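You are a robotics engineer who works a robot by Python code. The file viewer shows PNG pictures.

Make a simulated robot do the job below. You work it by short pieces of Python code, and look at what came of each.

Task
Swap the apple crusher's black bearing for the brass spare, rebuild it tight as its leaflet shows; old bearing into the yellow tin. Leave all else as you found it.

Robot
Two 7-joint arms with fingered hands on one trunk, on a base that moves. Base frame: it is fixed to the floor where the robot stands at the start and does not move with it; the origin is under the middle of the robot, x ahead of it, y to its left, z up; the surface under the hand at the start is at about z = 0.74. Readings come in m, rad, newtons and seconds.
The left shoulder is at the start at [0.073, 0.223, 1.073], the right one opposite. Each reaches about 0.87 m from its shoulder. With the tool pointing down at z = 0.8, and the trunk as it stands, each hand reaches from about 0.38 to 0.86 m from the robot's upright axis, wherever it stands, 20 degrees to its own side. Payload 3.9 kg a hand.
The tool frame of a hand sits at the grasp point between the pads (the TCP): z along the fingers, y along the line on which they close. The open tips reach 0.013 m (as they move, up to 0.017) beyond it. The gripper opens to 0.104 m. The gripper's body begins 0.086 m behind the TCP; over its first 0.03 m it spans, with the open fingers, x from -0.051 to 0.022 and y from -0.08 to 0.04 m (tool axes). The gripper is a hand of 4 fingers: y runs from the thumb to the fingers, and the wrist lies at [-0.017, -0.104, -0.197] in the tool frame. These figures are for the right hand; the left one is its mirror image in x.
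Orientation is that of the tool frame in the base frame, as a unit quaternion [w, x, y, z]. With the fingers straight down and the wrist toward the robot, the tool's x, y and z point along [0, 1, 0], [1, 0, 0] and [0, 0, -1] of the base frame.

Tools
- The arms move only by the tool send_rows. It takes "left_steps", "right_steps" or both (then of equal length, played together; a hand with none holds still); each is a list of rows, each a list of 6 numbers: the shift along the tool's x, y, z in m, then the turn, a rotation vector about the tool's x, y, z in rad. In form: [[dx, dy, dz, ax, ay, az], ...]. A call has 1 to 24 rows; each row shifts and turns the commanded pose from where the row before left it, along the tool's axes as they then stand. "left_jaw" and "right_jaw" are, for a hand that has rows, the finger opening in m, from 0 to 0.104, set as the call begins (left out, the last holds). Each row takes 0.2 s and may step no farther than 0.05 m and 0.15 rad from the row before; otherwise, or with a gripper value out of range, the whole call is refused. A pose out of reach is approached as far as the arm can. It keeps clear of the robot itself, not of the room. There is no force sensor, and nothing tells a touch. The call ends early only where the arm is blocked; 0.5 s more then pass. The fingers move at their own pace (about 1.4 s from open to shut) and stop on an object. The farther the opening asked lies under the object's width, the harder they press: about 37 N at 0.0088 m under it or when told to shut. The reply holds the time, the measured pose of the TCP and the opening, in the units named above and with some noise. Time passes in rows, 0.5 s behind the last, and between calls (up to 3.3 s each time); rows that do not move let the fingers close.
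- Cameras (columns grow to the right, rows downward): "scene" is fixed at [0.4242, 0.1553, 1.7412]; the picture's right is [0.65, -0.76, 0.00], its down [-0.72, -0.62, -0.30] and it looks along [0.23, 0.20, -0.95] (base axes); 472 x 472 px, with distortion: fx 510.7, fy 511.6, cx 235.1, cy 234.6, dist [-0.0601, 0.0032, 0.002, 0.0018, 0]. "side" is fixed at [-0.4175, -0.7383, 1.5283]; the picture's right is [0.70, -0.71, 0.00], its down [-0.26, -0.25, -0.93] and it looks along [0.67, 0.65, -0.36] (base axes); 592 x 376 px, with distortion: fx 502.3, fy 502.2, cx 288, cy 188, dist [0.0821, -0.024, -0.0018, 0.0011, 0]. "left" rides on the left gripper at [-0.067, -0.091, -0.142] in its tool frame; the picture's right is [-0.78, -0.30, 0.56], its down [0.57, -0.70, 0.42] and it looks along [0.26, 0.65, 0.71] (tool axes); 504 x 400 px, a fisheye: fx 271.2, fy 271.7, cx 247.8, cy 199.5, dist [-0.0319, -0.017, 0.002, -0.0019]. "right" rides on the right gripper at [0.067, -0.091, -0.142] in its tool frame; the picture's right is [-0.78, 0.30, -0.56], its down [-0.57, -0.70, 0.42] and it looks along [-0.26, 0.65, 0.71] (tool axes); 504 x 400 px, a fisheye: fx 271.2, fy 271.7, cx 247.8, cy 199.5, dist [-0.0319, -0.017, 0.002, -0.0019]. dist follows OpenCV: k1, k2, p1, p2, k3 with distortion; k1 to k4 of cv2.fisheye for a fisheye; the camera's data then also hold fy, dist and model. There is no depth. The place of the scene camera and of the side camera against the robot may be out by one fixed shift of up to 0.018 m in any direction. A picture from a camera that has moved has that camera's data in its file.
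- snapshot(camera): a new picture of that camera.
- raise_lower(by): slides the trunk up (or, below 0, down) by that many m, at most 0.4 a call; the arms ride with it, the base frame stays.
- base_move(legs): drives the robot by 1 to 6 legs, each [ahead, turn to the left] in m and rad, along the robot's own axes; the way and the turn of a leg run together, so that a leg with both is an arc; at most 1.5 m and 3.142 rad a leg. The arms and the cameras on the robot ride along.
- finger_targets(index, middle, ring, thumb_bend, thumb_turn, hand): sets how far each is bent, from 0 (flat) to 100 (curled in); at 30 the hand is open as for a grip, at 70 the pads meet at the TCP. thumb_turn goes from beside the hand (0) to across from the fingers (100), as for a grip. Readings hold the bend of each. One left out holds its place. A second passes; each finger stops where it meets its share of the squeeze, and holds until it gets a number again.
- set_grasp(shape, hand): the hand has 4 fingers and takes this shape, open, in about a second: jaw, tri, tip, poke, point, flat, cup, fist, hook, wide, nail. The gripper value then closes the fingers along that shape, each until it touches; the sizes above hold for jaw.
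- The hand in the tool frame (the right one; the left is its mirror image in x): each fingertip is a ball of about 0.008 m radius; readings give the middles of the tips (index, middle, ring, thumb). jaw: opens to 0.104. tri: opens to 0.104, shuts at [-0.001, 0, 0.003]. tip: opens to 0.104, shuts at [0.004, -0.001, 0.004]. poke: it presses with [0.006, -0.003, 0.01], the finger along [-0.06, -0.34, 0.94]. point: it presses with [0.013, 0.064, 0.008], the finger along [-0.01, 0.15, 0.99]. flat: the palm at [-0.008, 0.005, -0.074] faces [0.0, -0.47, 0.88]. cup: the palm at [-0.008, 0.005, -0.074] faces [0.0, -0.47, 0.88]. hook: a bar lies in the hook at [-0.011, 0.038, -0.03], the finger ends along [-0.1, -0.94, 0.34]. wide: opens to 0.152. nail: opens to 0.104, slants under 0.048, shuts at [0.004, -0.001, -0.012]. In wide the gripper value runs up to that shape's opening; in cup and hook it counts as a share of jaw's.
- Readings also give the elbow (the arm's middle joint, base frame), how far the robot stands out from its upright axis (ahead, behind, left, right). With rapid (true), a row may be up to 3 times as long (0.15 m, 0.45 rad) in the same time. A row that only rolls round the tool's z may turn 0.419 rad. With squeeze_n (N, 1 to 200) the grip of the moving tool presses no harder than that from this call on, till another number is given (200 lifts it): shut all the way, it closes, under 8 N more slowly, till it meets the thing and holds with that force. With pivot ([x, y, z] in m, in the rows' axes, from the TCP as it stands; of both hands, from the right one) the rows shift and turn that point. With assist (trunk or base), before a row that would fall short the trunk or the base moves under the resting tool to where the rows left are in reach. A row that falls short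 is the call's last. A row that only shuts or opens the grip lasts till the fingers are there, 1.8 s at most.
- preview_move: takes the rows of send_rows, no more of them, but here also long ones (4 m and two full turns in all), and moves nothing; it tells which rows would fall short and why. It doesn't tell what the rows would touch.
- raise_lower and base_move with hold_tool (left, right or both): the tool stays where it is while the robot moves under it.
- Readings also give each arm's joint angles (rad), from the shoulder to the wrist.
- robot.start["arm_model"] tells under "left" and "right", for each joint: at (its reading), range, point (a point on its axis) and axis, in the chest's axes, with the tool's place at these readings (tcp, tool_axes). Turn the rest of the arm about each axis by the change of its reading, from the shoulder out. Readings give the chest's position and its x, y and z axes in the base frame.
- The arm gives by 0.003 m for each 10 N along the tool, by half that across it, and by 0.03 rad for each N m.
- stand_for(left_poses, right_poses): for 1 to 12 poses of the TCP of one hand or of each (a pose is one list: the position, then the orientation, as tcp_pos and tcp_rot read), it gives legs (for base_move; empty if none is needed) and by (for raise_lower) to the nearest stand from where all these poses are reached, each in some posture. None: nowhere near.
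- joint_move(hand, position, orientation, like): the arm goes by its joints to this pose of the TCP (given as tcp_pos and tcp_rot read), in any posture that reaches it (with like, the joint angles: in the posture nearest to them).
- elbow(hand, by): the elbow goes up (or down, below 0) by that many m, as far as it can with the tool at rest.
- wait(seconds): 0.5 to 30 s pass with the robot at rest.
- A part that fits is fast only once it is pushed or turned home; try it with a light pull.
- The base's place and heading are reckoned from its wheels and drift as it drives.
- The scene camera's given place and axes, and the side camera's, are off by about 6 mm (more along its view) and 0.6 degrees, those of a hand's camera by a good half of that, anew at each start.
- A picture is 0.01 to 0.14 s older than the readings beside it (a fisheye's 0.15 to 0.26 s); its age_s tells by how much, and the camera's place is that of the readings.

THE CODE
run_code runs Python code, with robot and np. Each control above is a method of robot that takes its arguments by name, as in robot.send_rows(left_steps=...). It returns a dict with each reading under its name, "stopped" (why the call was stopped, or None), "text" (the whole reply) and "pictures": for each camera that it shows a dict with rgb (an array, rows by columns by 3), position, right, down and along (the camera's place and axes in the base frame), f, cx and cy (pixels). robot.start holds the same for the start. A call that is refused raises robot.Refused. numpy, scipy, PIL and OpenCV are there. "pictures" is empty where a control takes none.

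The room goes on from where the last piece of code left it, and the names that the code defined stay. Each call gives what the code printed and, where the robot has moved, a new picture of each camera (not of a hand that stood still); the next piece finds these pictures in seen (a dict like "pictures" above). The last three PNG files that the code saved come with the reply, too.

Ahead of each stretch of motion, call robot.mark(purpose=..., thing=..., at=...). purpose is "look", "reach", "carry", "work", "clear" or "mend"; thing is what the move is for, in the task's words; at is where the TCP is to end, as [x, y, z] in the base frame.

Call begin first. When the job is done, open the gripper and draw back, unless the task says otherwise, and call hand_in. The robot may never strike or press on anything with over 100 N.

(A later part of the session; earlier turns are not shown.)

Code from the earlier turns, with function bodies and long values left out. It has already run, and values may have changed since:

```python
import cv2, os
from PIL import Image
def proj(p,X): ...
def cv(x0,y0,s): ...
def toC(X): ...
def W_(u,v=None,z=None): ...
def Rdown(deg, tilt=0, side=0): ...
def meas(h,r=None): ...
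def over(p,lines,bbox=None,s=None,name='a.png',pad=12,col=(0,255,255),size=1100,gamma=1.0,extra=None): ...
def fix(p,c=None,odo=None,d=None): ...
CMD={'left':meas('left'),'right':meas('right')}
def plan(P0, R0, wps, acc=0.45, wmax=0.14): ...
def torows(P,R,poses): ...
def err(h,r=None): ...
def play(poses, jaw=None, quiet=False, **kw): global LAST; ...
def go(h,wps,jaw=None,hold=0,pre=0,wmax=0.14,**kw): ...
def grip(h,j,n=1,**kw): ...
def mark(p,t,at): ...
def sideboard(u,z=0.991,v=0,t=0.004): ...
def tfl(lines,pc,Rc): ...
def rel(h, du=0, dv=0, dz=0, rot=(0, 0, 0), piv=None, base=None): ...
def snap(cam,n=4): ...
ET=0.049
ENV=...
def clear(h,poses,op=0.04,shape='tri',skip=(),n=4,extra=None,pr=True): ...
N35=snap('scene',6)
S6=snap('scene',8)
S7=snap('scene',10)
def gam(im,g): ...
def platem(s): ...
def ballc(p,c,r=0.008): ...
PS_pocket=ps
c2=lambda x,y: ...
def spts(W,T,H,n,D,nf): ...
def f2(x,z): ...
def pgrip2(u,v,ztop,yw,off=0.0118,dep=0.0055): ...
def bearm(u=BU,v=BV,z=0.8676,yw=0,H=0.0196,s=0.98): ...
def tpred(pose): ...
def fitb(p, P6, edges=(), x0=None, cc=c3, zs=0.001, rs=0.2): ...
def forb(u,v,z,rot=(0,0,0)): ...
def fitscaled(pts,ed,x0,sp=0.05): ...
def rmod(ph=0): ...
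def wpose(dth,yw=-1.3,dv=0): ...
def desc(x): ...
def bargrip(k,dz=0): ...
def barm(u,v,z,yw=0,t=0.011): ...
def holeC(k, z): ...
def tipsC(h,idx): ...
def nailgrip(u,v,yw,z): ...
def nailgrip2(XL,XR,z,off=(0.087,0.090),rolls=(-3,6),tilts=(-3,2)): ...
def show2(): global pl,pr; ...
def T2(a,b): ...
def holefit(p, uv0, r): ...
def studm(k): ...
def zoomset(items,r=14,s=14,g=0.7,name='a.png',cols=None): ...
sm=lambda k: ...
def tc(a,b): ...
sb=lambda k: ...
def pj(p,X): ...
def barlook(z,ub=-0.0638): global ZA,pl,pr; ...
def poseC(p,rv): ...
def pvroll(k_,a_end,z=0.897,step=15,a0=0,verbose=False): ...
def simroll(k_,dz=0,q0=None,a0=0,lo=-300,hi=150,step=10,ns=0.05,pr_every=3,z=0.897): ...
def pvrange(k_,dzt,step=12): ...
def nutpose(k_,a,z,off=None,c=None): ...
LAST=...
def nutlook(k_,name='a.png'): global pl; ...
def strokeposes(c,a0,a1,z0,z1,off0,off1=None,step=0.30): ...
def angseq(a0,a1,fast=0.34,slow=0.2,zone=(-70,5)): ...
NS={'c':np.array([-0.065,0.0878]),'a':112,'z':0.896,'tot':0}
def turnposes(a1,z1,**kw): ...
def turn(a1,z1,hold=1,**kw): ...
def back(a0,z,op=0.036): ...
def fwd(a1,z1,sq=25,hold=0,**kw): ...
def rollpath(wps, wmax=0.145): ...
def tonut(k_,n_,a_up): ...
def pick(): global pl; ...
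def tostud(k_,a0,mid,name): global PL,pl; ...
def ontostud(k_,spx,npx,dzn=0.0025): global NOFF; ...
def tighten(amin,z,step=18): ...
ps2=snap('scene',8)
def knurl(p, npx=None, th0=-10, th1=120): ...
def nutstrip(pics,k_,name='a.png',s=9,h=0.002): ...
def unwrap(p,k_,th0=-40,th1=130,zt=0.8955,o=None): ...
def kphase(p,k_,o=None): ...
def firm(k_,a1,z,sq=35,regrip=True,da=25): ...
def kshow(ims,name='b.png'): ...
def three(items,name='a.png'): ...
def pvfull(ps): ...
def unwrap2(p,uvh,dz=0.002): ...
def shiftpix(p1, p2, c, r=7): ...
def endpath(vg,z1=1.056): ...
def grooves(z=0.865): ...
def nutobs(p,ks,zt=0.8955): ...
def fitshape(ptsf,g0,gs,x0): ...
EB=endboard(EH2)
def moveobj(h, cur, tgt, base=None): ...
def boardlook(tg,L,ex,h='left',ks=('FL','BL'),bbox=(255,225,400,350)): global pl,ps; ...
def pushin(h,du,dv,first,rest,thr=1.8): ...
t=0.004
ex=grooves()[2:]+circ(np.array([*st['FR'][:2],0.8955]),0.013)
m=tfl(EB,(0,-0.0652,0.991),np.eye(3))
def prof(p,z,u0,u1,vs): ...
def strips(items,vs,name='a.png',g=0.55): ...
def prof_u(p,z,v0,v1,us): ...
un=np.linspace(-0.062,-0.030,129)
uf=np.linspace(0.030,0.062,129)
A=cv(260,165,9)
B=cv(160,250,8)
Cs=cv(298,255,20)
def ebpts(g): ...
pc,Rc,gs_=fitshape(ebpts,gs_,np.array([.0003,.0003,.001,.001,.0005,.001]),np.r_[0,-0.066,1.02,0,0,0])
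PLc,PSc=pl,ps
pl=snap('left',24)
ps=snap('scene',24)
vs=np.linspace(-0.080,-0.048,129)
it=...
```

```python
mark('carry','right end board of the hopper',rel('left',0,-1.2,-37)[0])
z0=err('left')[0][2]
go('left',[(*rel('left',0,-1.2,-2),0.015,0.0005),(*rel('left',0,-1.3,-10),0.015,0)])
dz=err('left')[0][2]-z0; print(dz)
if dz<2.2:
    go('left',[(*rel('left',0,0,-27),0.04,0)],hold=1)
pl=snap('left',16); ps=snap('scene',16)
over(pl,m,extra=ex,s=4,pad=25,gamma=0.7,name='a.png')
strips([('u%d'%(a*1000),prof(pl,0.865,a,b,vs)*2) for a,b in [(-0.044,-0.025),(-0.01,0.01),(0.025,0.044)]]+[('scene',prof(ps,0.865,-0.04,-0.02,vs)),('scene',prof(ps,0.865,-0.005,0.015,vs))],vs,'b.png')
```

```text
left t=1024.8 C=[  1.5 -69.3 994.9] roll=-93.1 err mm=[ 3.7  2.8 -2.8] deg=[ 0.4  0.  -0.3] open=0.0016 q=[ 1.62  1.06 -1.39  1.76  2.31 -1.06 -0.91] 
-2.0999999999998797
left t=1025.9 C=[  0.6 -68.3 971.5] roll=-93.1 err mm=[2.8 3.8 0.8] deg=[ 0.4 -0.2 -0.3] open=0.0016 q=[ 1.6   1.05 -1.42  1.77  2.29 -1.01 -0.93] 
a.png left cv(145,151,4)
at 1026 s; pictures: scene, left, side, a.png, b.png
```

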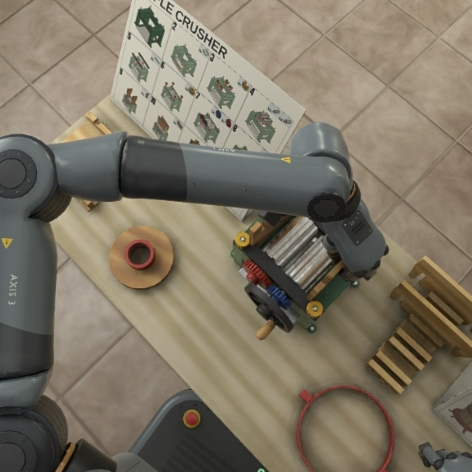

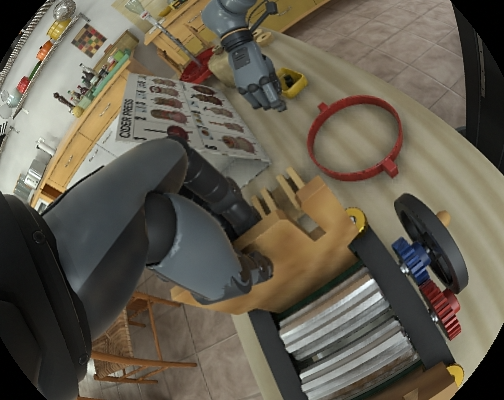

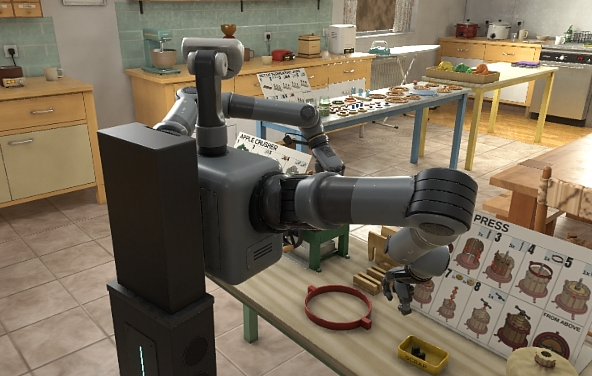

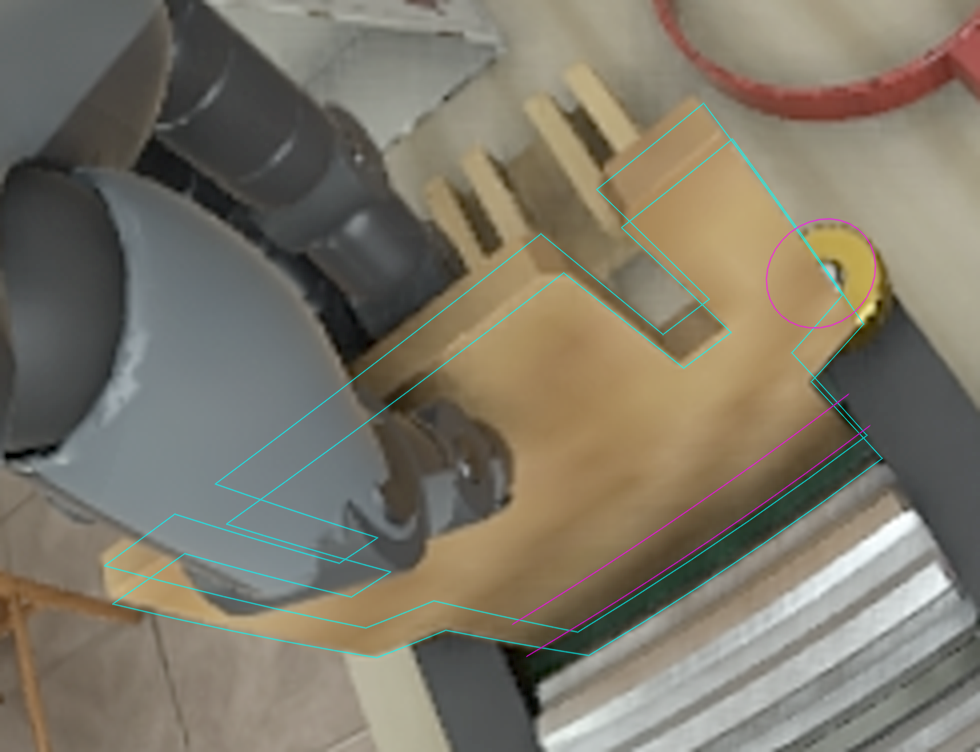

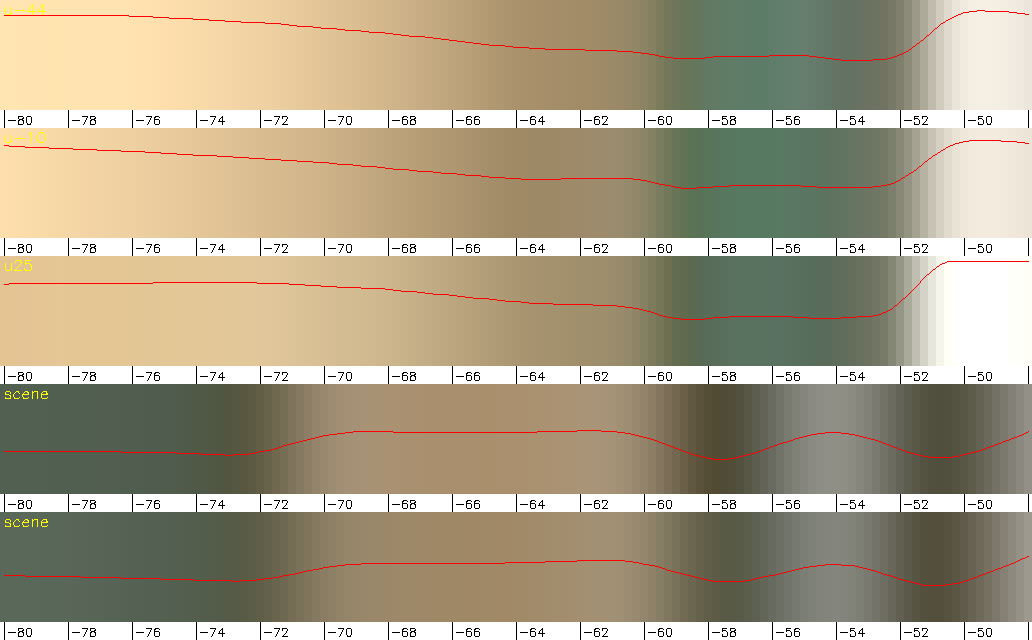

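```python
ps=snap('scene',12); pd=snap('side',8); pr=snap('right',8)
SB=sideboard(0,0)
m3=tfl(SB,(0.0953,-0.255,0.846),np.eye(3))+tfl(SB,(0.1554,-0.255,0.846),np.eye(3))
over(ps,m3,s=9,pad=12,gamma=0.7,name='a.png')
over(pl,m3,s=7,pad=12,gamma=0.7,name='b.png')
Image.fromarray(pr['rgb']).resize((1008,800),Image.LANCZOS).save('c.png')
print(list(ENV))
p=toC(CMD['left'][0]); NS['a']=-92.8
tgt=np.array([0.094,-0.2575,0.868])
path=rollpath([(p+[0,0,0.055],-92.8,0.10,0.015),((0.03,-0.14,1.02),-65,0.2,0.04),((tgt[0],tgt[1]+0.005,0.93),0,0.22,0.03),(tgt,0,0.1,0)])
print(len(path),pvfull(path)); clear('left',path+[(W_(tgt-[0,0,0.04]),Rdown(0)),(W_(tgt+[0.06,0,-0.04]),Rdown(0))],0.032,'tri',n=6)
for tt in [(0.04,0,1.085),(0.04,0,0.973),(-0.04,0,1.085),(-0.04,0,0.973),(0.155,-0.257,0.828)]:
    path2=path+plan(*path[-1],[(W_(0.094,-0.2575,1.085),Rdown(0),0.2,0.02),(W_(tt[0],tt[1],1.085),Rdown(0),0.2,0.02),(W_(tt),Rdown(0),0.2,0)])
    print(tt,pvfull(path2))
```

```text
a.png scene cv(377,244,9)
b.png left cv(163,165,7)
['table', 'frame', 'rollL', 'rollR', 'red', 'blue', 'wheel', 'leaf', 'pleaf', 'rackends', 'racksides', 'disc', 'hoop', 'cradle']
17 every row is in reach

clear: racksides -31mm(row 17, z4) | rackends -13mm(row 17, z-84) | pleaf 44mm(row 18, z-150) | table 70mm(row 17, z4) | rollR 84mm(row 0, z3) | rollL 104mm(row 0, z3)
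(0.04, 0, 1.085) every row is in reach

(0.04, 0, 0.973) every row is in reach

(-0.04, 0, 1.085) every row is in reach

(-0.04, 0, 0.973) every row is in reach

(0.155, -0.257, 0.828) every row is in reach
at 1026 s; pictures: scene, side, a.png, b.png, c.png
```

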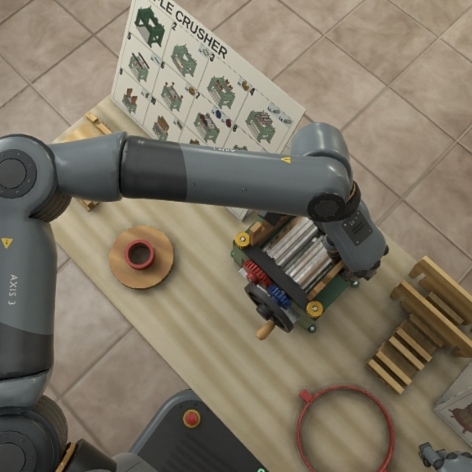

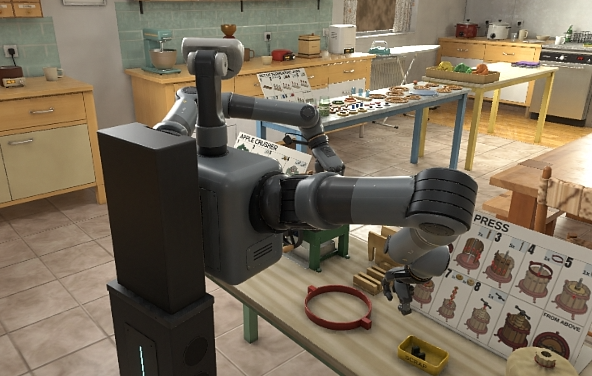

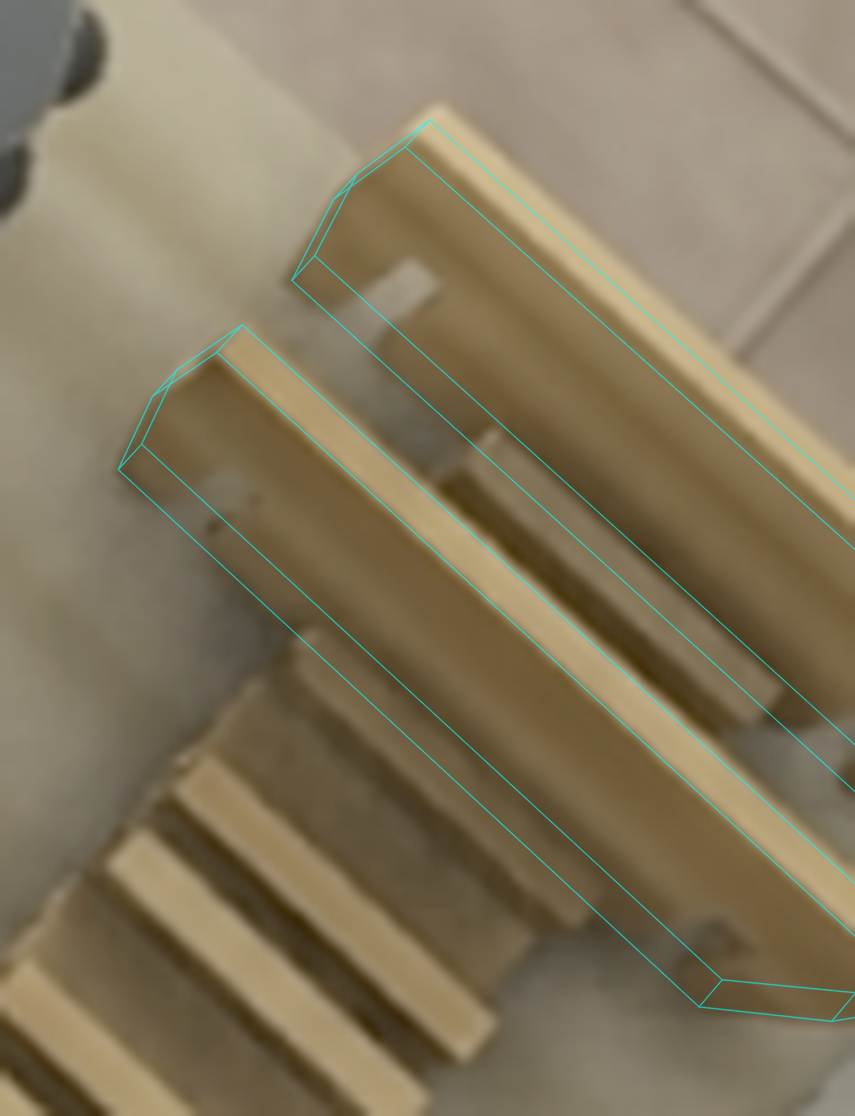

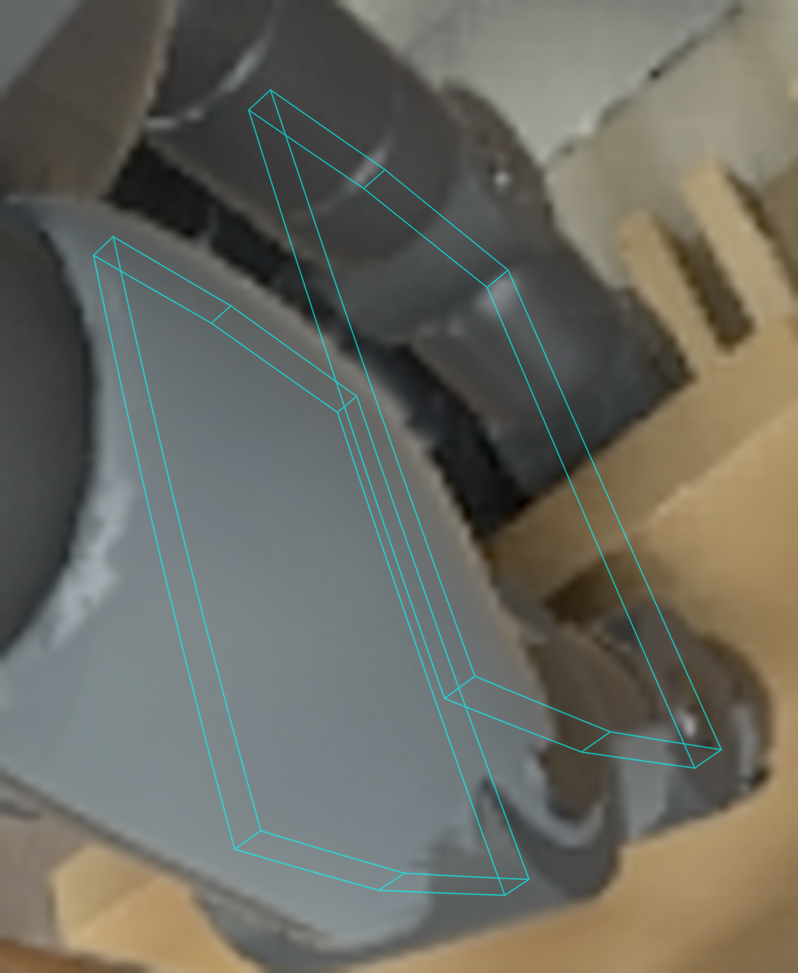

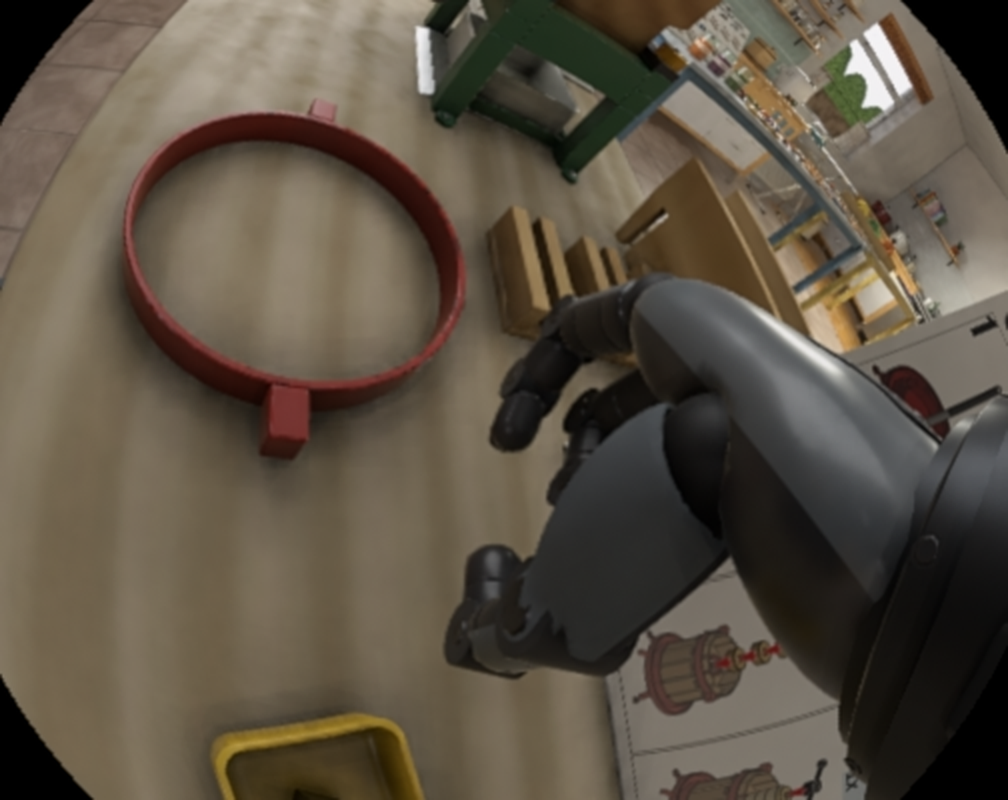

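```python
ENV.pop('rackends',None)
mark('clear','right end board of the hopper',W_(p+[0,0,0.055]))
grip('left',0.032,n=2)
mark('reach','back side board of the hopper',W_(tgt))
path=rollpath([(p+[0,0,0.055],-92.8,0.10,0.015),((0.03,-0.14,1.02),-65,0.2,0.04),((tgt[0],tgt[1]+0.005,0.93),0,0.22,0.03),(tgt,0,0.1,0)])
play({'left':path+path[-1:]}); NS['a']=0
pl=snap('left',8); ps=snap('scene',8)
over(pl,m3,s=4,pad=25,gamma=0.7,name='a.png')
over(ps,tfl(EB,(0,0.0657,0.991),np.eye(3))+tfl(EB,(0,-0.0657,0.991),np.eye(3)),s=7,pad=15,gamma=0.7,name='b.png')
PS_ends=ps
```

```text
left t=1027.7 C=[  1.5 -69.3 968.3] roll=-93.1 err mm=[ 3.7  2.8 -2.4] deg=[ 0.4 -0.1 -0.3] open=0.0311 q=[ 1.6   1.05 -1.43  1.77  2.29 -1.01 -0.93] 
left t=1031.5 C=[  96.1 -254.9  864.2] roll=-0.2 err mm=[ 2.1  2.6 -3.8] deg=[ 0.2  0.1 -0.2] open=0.0311 q=[ 1.96  0.22 -2.06  1.49  1.22 -0.78  1.8 ] 
a.png left cv(146,108,4)
b.png scene cv(233,159,7)
at 1032 s; pictures: scene, left, side, a.png, b.png
```

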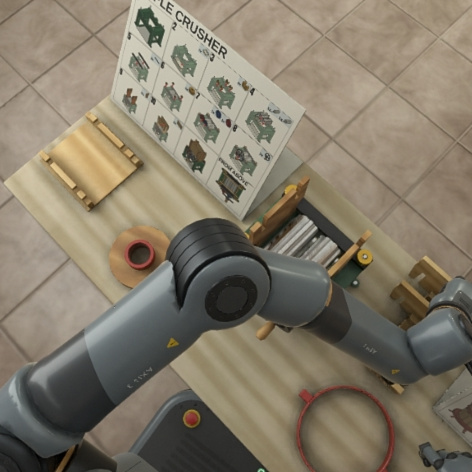

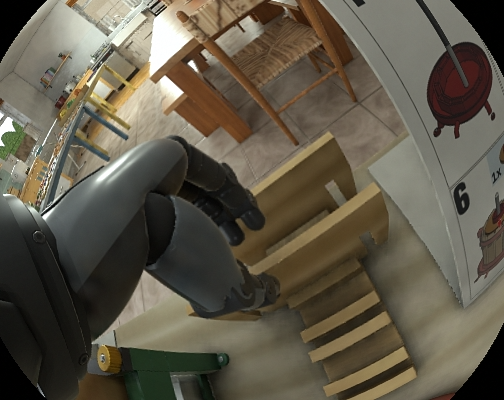

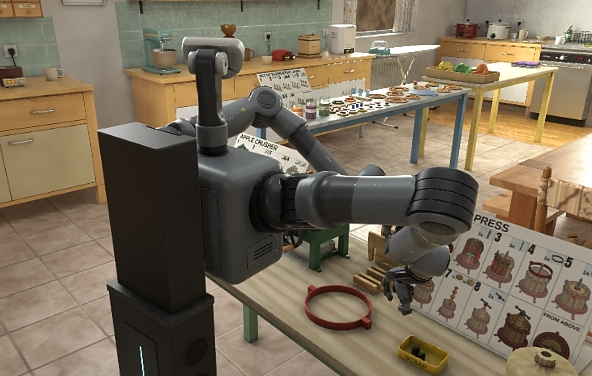

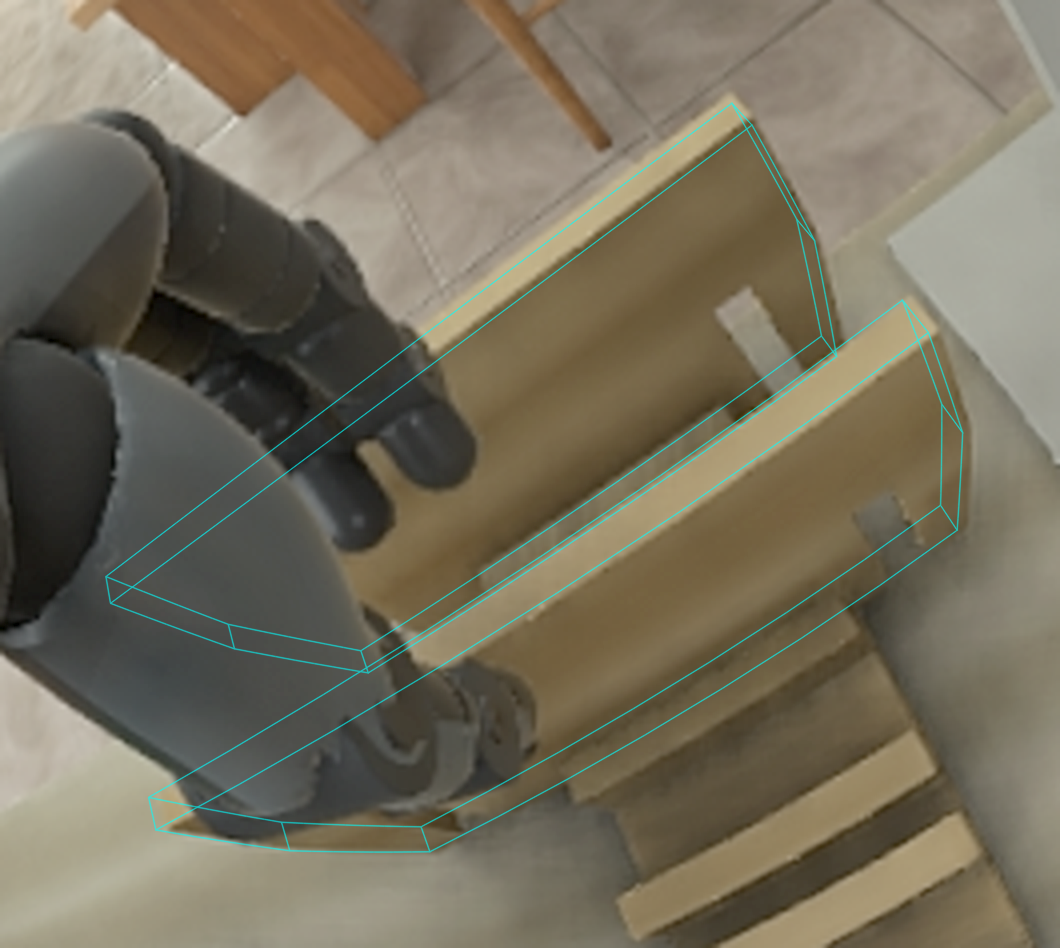

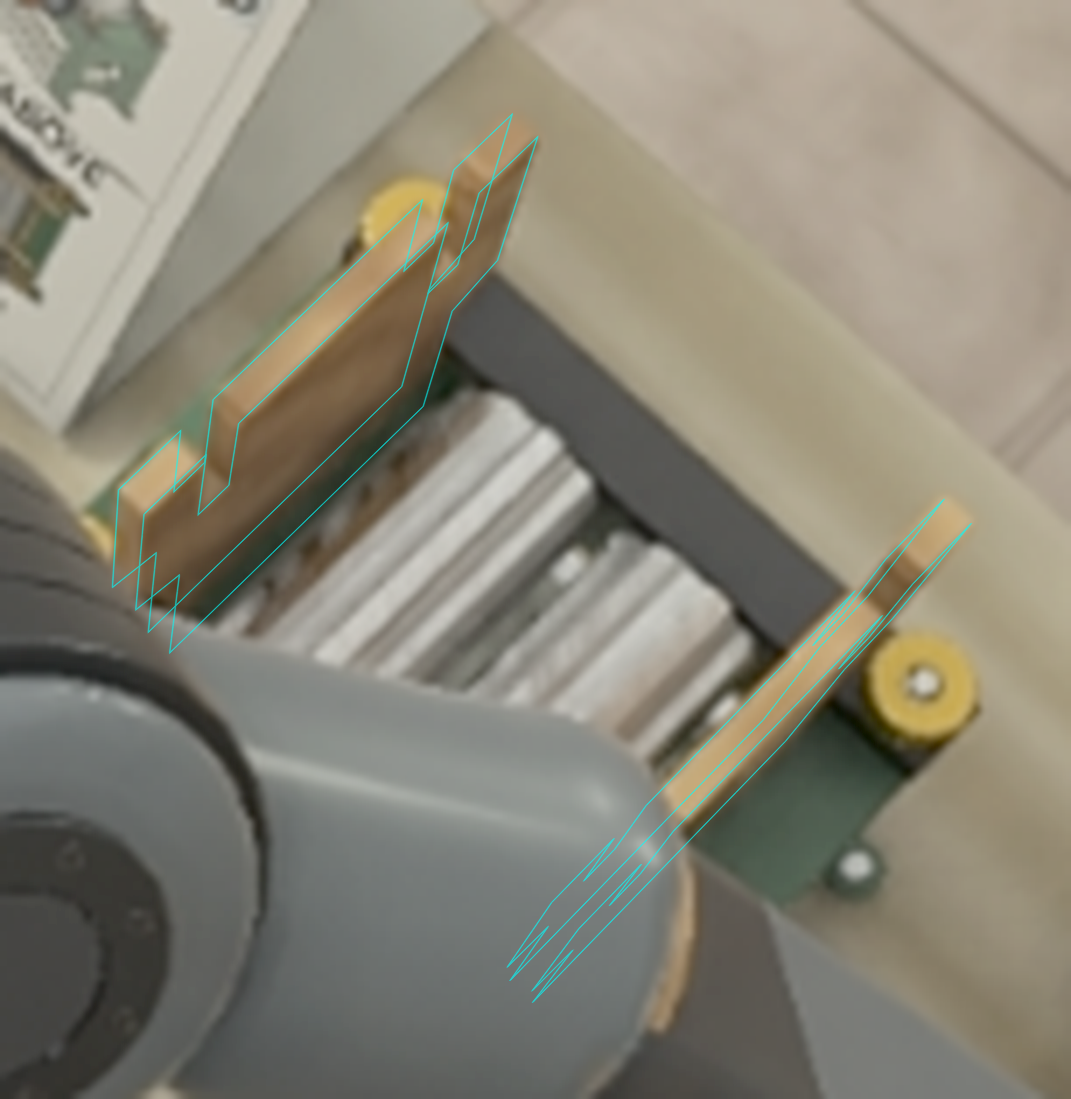

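```python
el=toC(np.array(LAST['left_elbow'])); P,R=meas('left'); wr=toC(P+R@[0.017,-0.104,-0.197]); print(el,wr)
seg=el+np.linspace(0,1,50)[:,None]*(wr-[0,0,0.036]-el)
X=np.c_[np.linspace(-0.065,0.065,20),np.full(20,-0.069),np.full(20,0.991)]
print('forearm axis to end board',np.linalg.norm(seg[:,None]-X[None],axis=2).min())
if np.linalg.norm(seg[:,None]-X[None],axis=2).min()>0.09:
    g=np.array([0.0935,-0.2603,0.8305]); mark('reach','back side board of the hopper',W_(g))
    go('left',[(W_(g),Rdown(0),0.08,0)])
    grip('left',0.0,n=1,squeeze_n=25)
    pl=snap('left',6); over(pl,m3,s=4,pad=25,gamma=0.7,name='a.png')
    print(LAST['left_fingertips'])
```

```text
[-0.1857  0.0092  1.2459] [-0.0075 -0.2383  1.0614]
forearm axis to end board 0.1383490943537557
left t=1032.5 C=[  95.3 -257.8  826.9] roll=-0.2 err mm=[ 1.8  2.5 -3.6] deg=[ 0.2  0.2 -0.2] open=0.0311 q=[ 1.85  0.18 -2.05  1.43  1.12 -0.8   1.83] 
left t=1034.4 C=[  95.5 -258.1  826.8] roll=-0.2 err mm=[ 2.   2.2 -3.7] deg=[ 0.2  0.  -0.2] open=0.0002 q=[ 1.85  0.18 -2.05  1.43  1.12 -0.79  1.83] 
a.png left cv(114,79,4)
[[-0.0069, 0.007, 0.0036], [0.0107, 0.0065, 0.0036], [0.0304, -0.0059, -0.0598], [0.0003, -0.0124, 0.0021]]
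at 1034 s; pictures: scene, left, side, a.png
```

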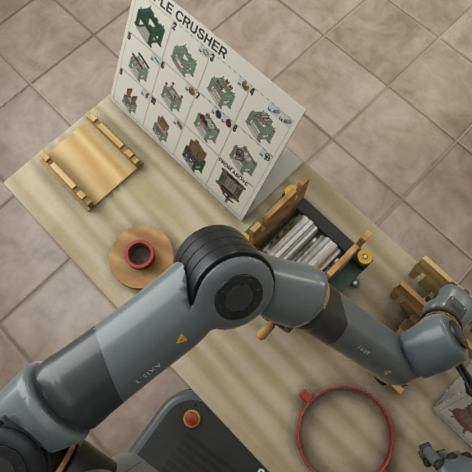

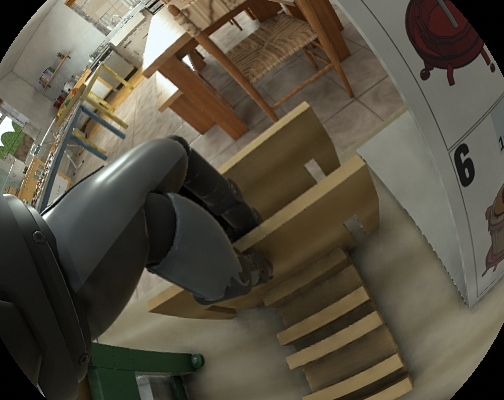

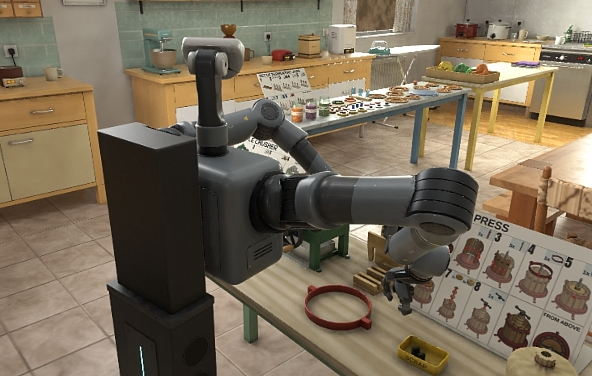

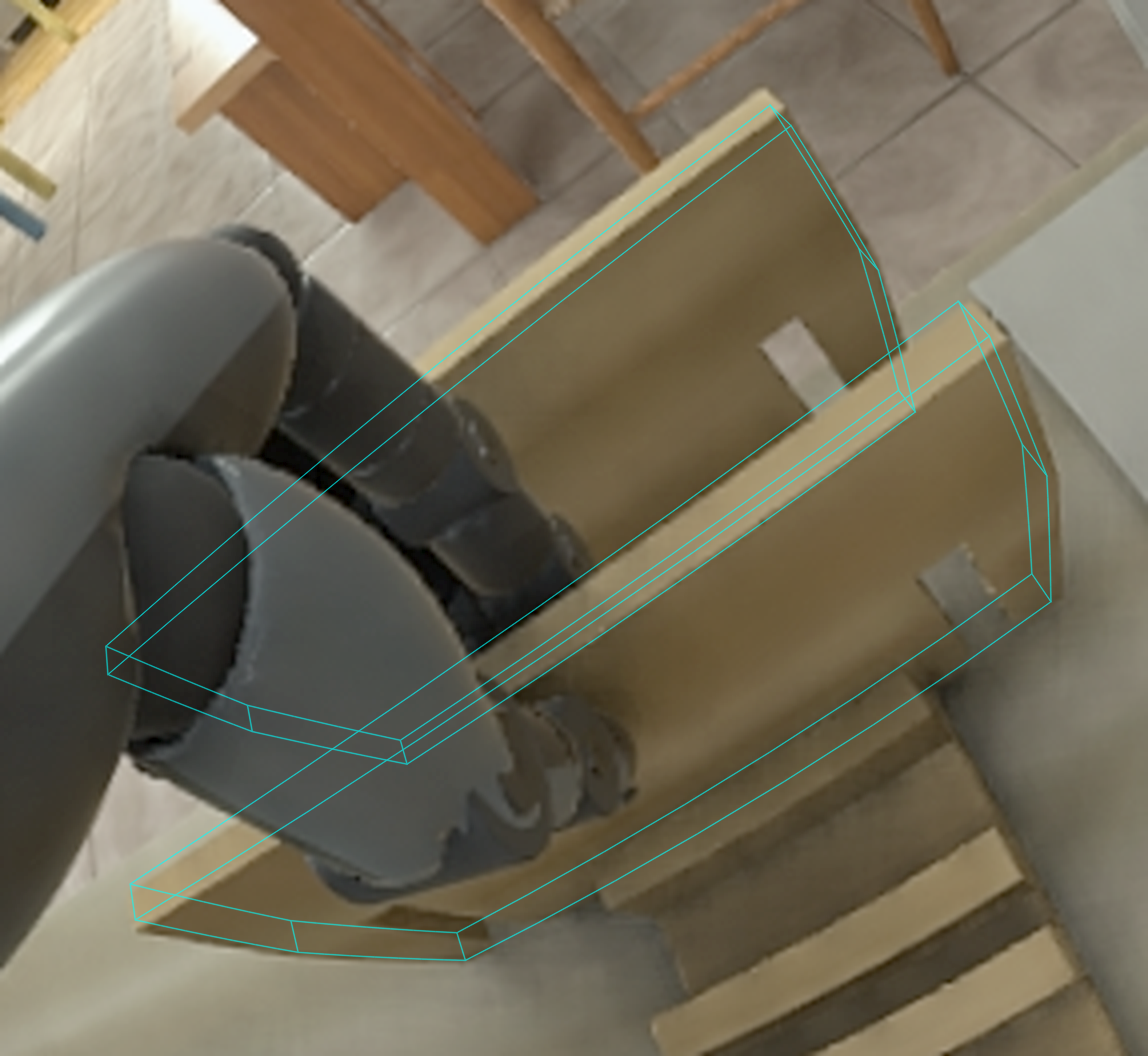

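```python
def sidepath(u,roll=-3.5):
    p=toC(CMD['left'][0]); hv=np.array([u-0.001,-0.004,1.086])
    return rollpath([(p+[0,0,0.035],0,0.06,0.01),((p[0]-0.005,p[1]+0.01,1.10),roll/2,0.2,0.04),((hv[0],hv[1]-0.01,1.097),roll,0.2,0.008),(hv,roll,0.06,0)]),hv
path,hv=sidepath(0.0395)
r=robot.preview_move(left_steps=torows(*CMD['left'],path)); print(len(path),r['text'][:900]); print([k for k in r])
for P,R in path: print(toC(P).round(3),end=' ')
```

```text
17 every row is in reach
left fingertips at the last pose, as now bent (base frame): [[0.717, 0.205, 1.08], [0.72, 0.223, 1.08], [0.71, 0.244, 1.144], [0.699, 0.215, 1.081]]
['stopped', 'text', 'every row is in reach', 'left fingertips at the last pose, as now bent (base frame)', 'pictures']
[ 0.094 -0.26   0.84 ] [ 0.094 -0.26   0.851] [ 0.093 -0.26   0.866] [ 0.093 -0.259  0.896] [ 0.092 -0.257  0.933] [ 0.091 -0.256  0.971] [ 0.09  -0.254  1.009] [ 0.09  -0.253  1.046] [ 0.088 -0.246  1.083] [ 0.081 -0.215  1.099] [ 0.073 -0.178  1.099] [ 0.065 -0.141  1.099] [ 0.057 -0.104  1.098] [ 0.05  -0.067  1.098] [ 0.042 -0.032  1.097] [ 0.039 -0.011  1.093] [ 0.039 -0.004  1.086]
at 1034 s; pictures: scene, side
```

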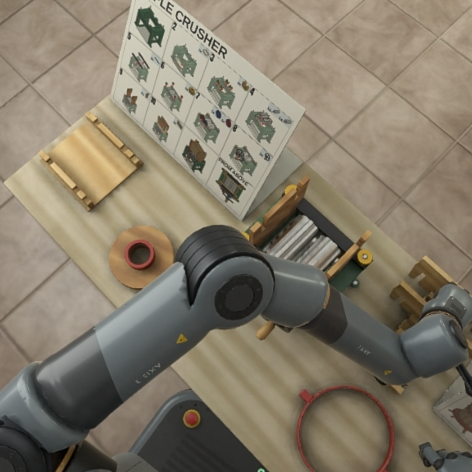

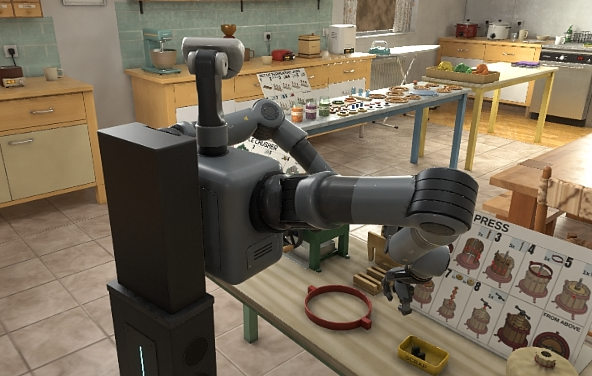

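```python
mark('carry','back side board of the hopper',W_(hv))
play({'left':path+path[-1:]*2}); NS['a']=-3.5
c=toC(meas('left')[0])
pl=snap('left',12); ps=snap('scene',10)
ENDS=tfl(EB,(0.001,0.0657,0.991),np.eye(3))+tfl(EB,(0,-0.0657,0.991),np.eye(3))
guess=(c+[-0.002,0.0015,0.019],np.eye(3))
m=tfl(SB,*guess)
over(pl,m,extra=ENDS,s=4,pad=25,gamma=0.8,name='a.png')
over(ps,m,extra=ENDS,s=6,pad=35,gamma=0.7,name='c.png')
```

```text
left t=1038.4 C=[  42.3   -1.9 1085.4] roll=-3.7 err mm=[ 3.8  2.1 -0.6] deg=[ 0.   0.  -0.2] open=0.0009 q=[ 2.16  1.25 -1.89  2.1   1.49 -0.92  1.12] 
a.png left cv(123,123,4)
c.png scene cv(253,106,6)
at 1038 s; pictures: scene, left, side, a.png, c.png
```

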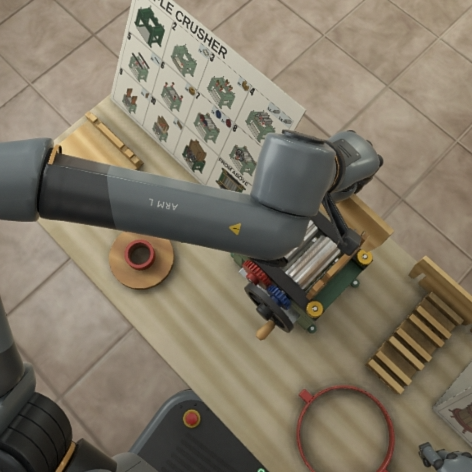

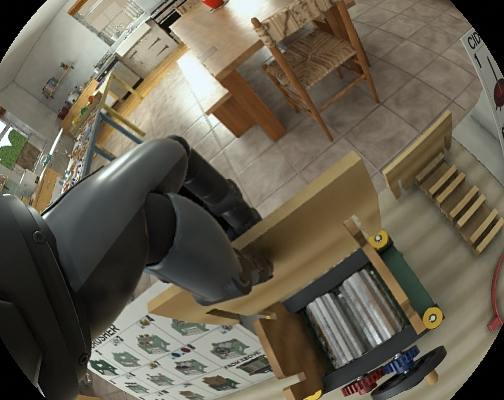

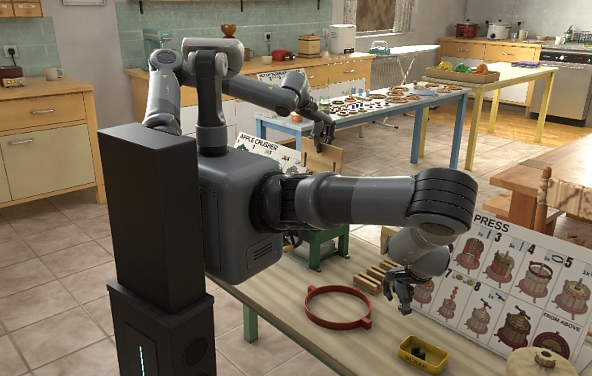

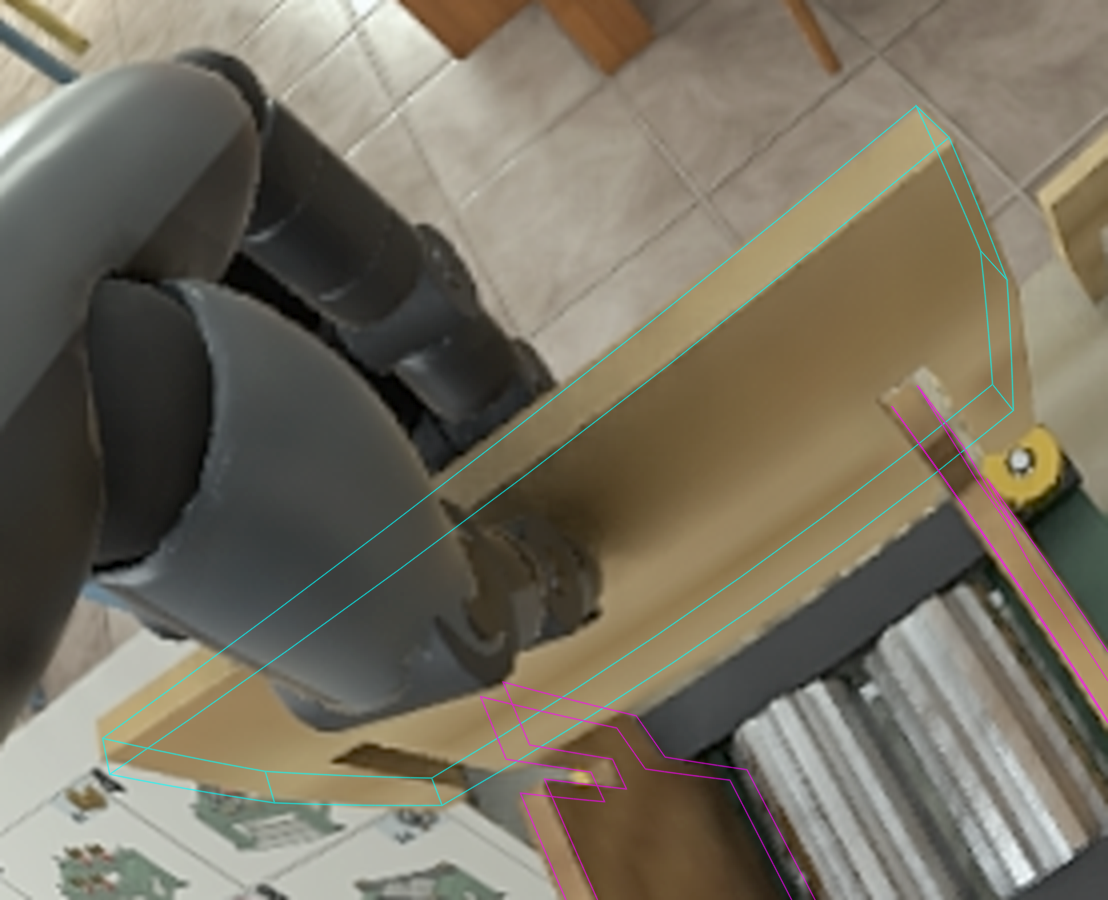

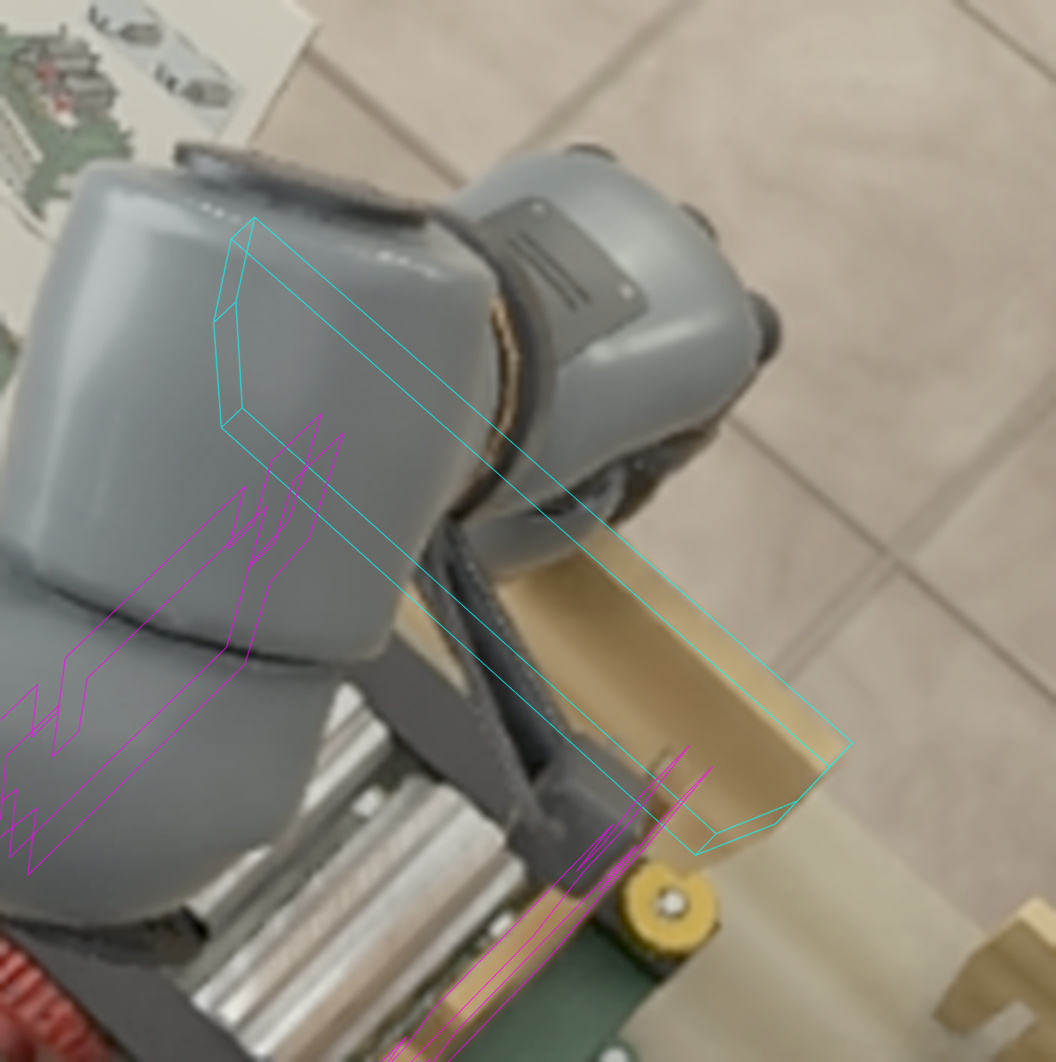

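```python
pd=snap('side',12)
over(pl,[],bbox=(310,140,410,270),s=8,gamma=0.8,name='a.png')
over(pl,[],bbox=(140,275,310,350),s=7,gamma=0.8,name='b.png')
i1=over(ps,[],bbox=(340,205,400,265),s=12,gamma=0.8,name=None)
i2=over(pd,[],bbox=(290,125,350,185),s=12,gamma=0.8,name=None)
Image.fromarray(np.hstack([i1,i2])).save('c.png')
```

```text
a.png left cv(310,140,8)
b.png left cv(140,275,7)
at 1038 s; pictures: a.png, b.png, c.png
```

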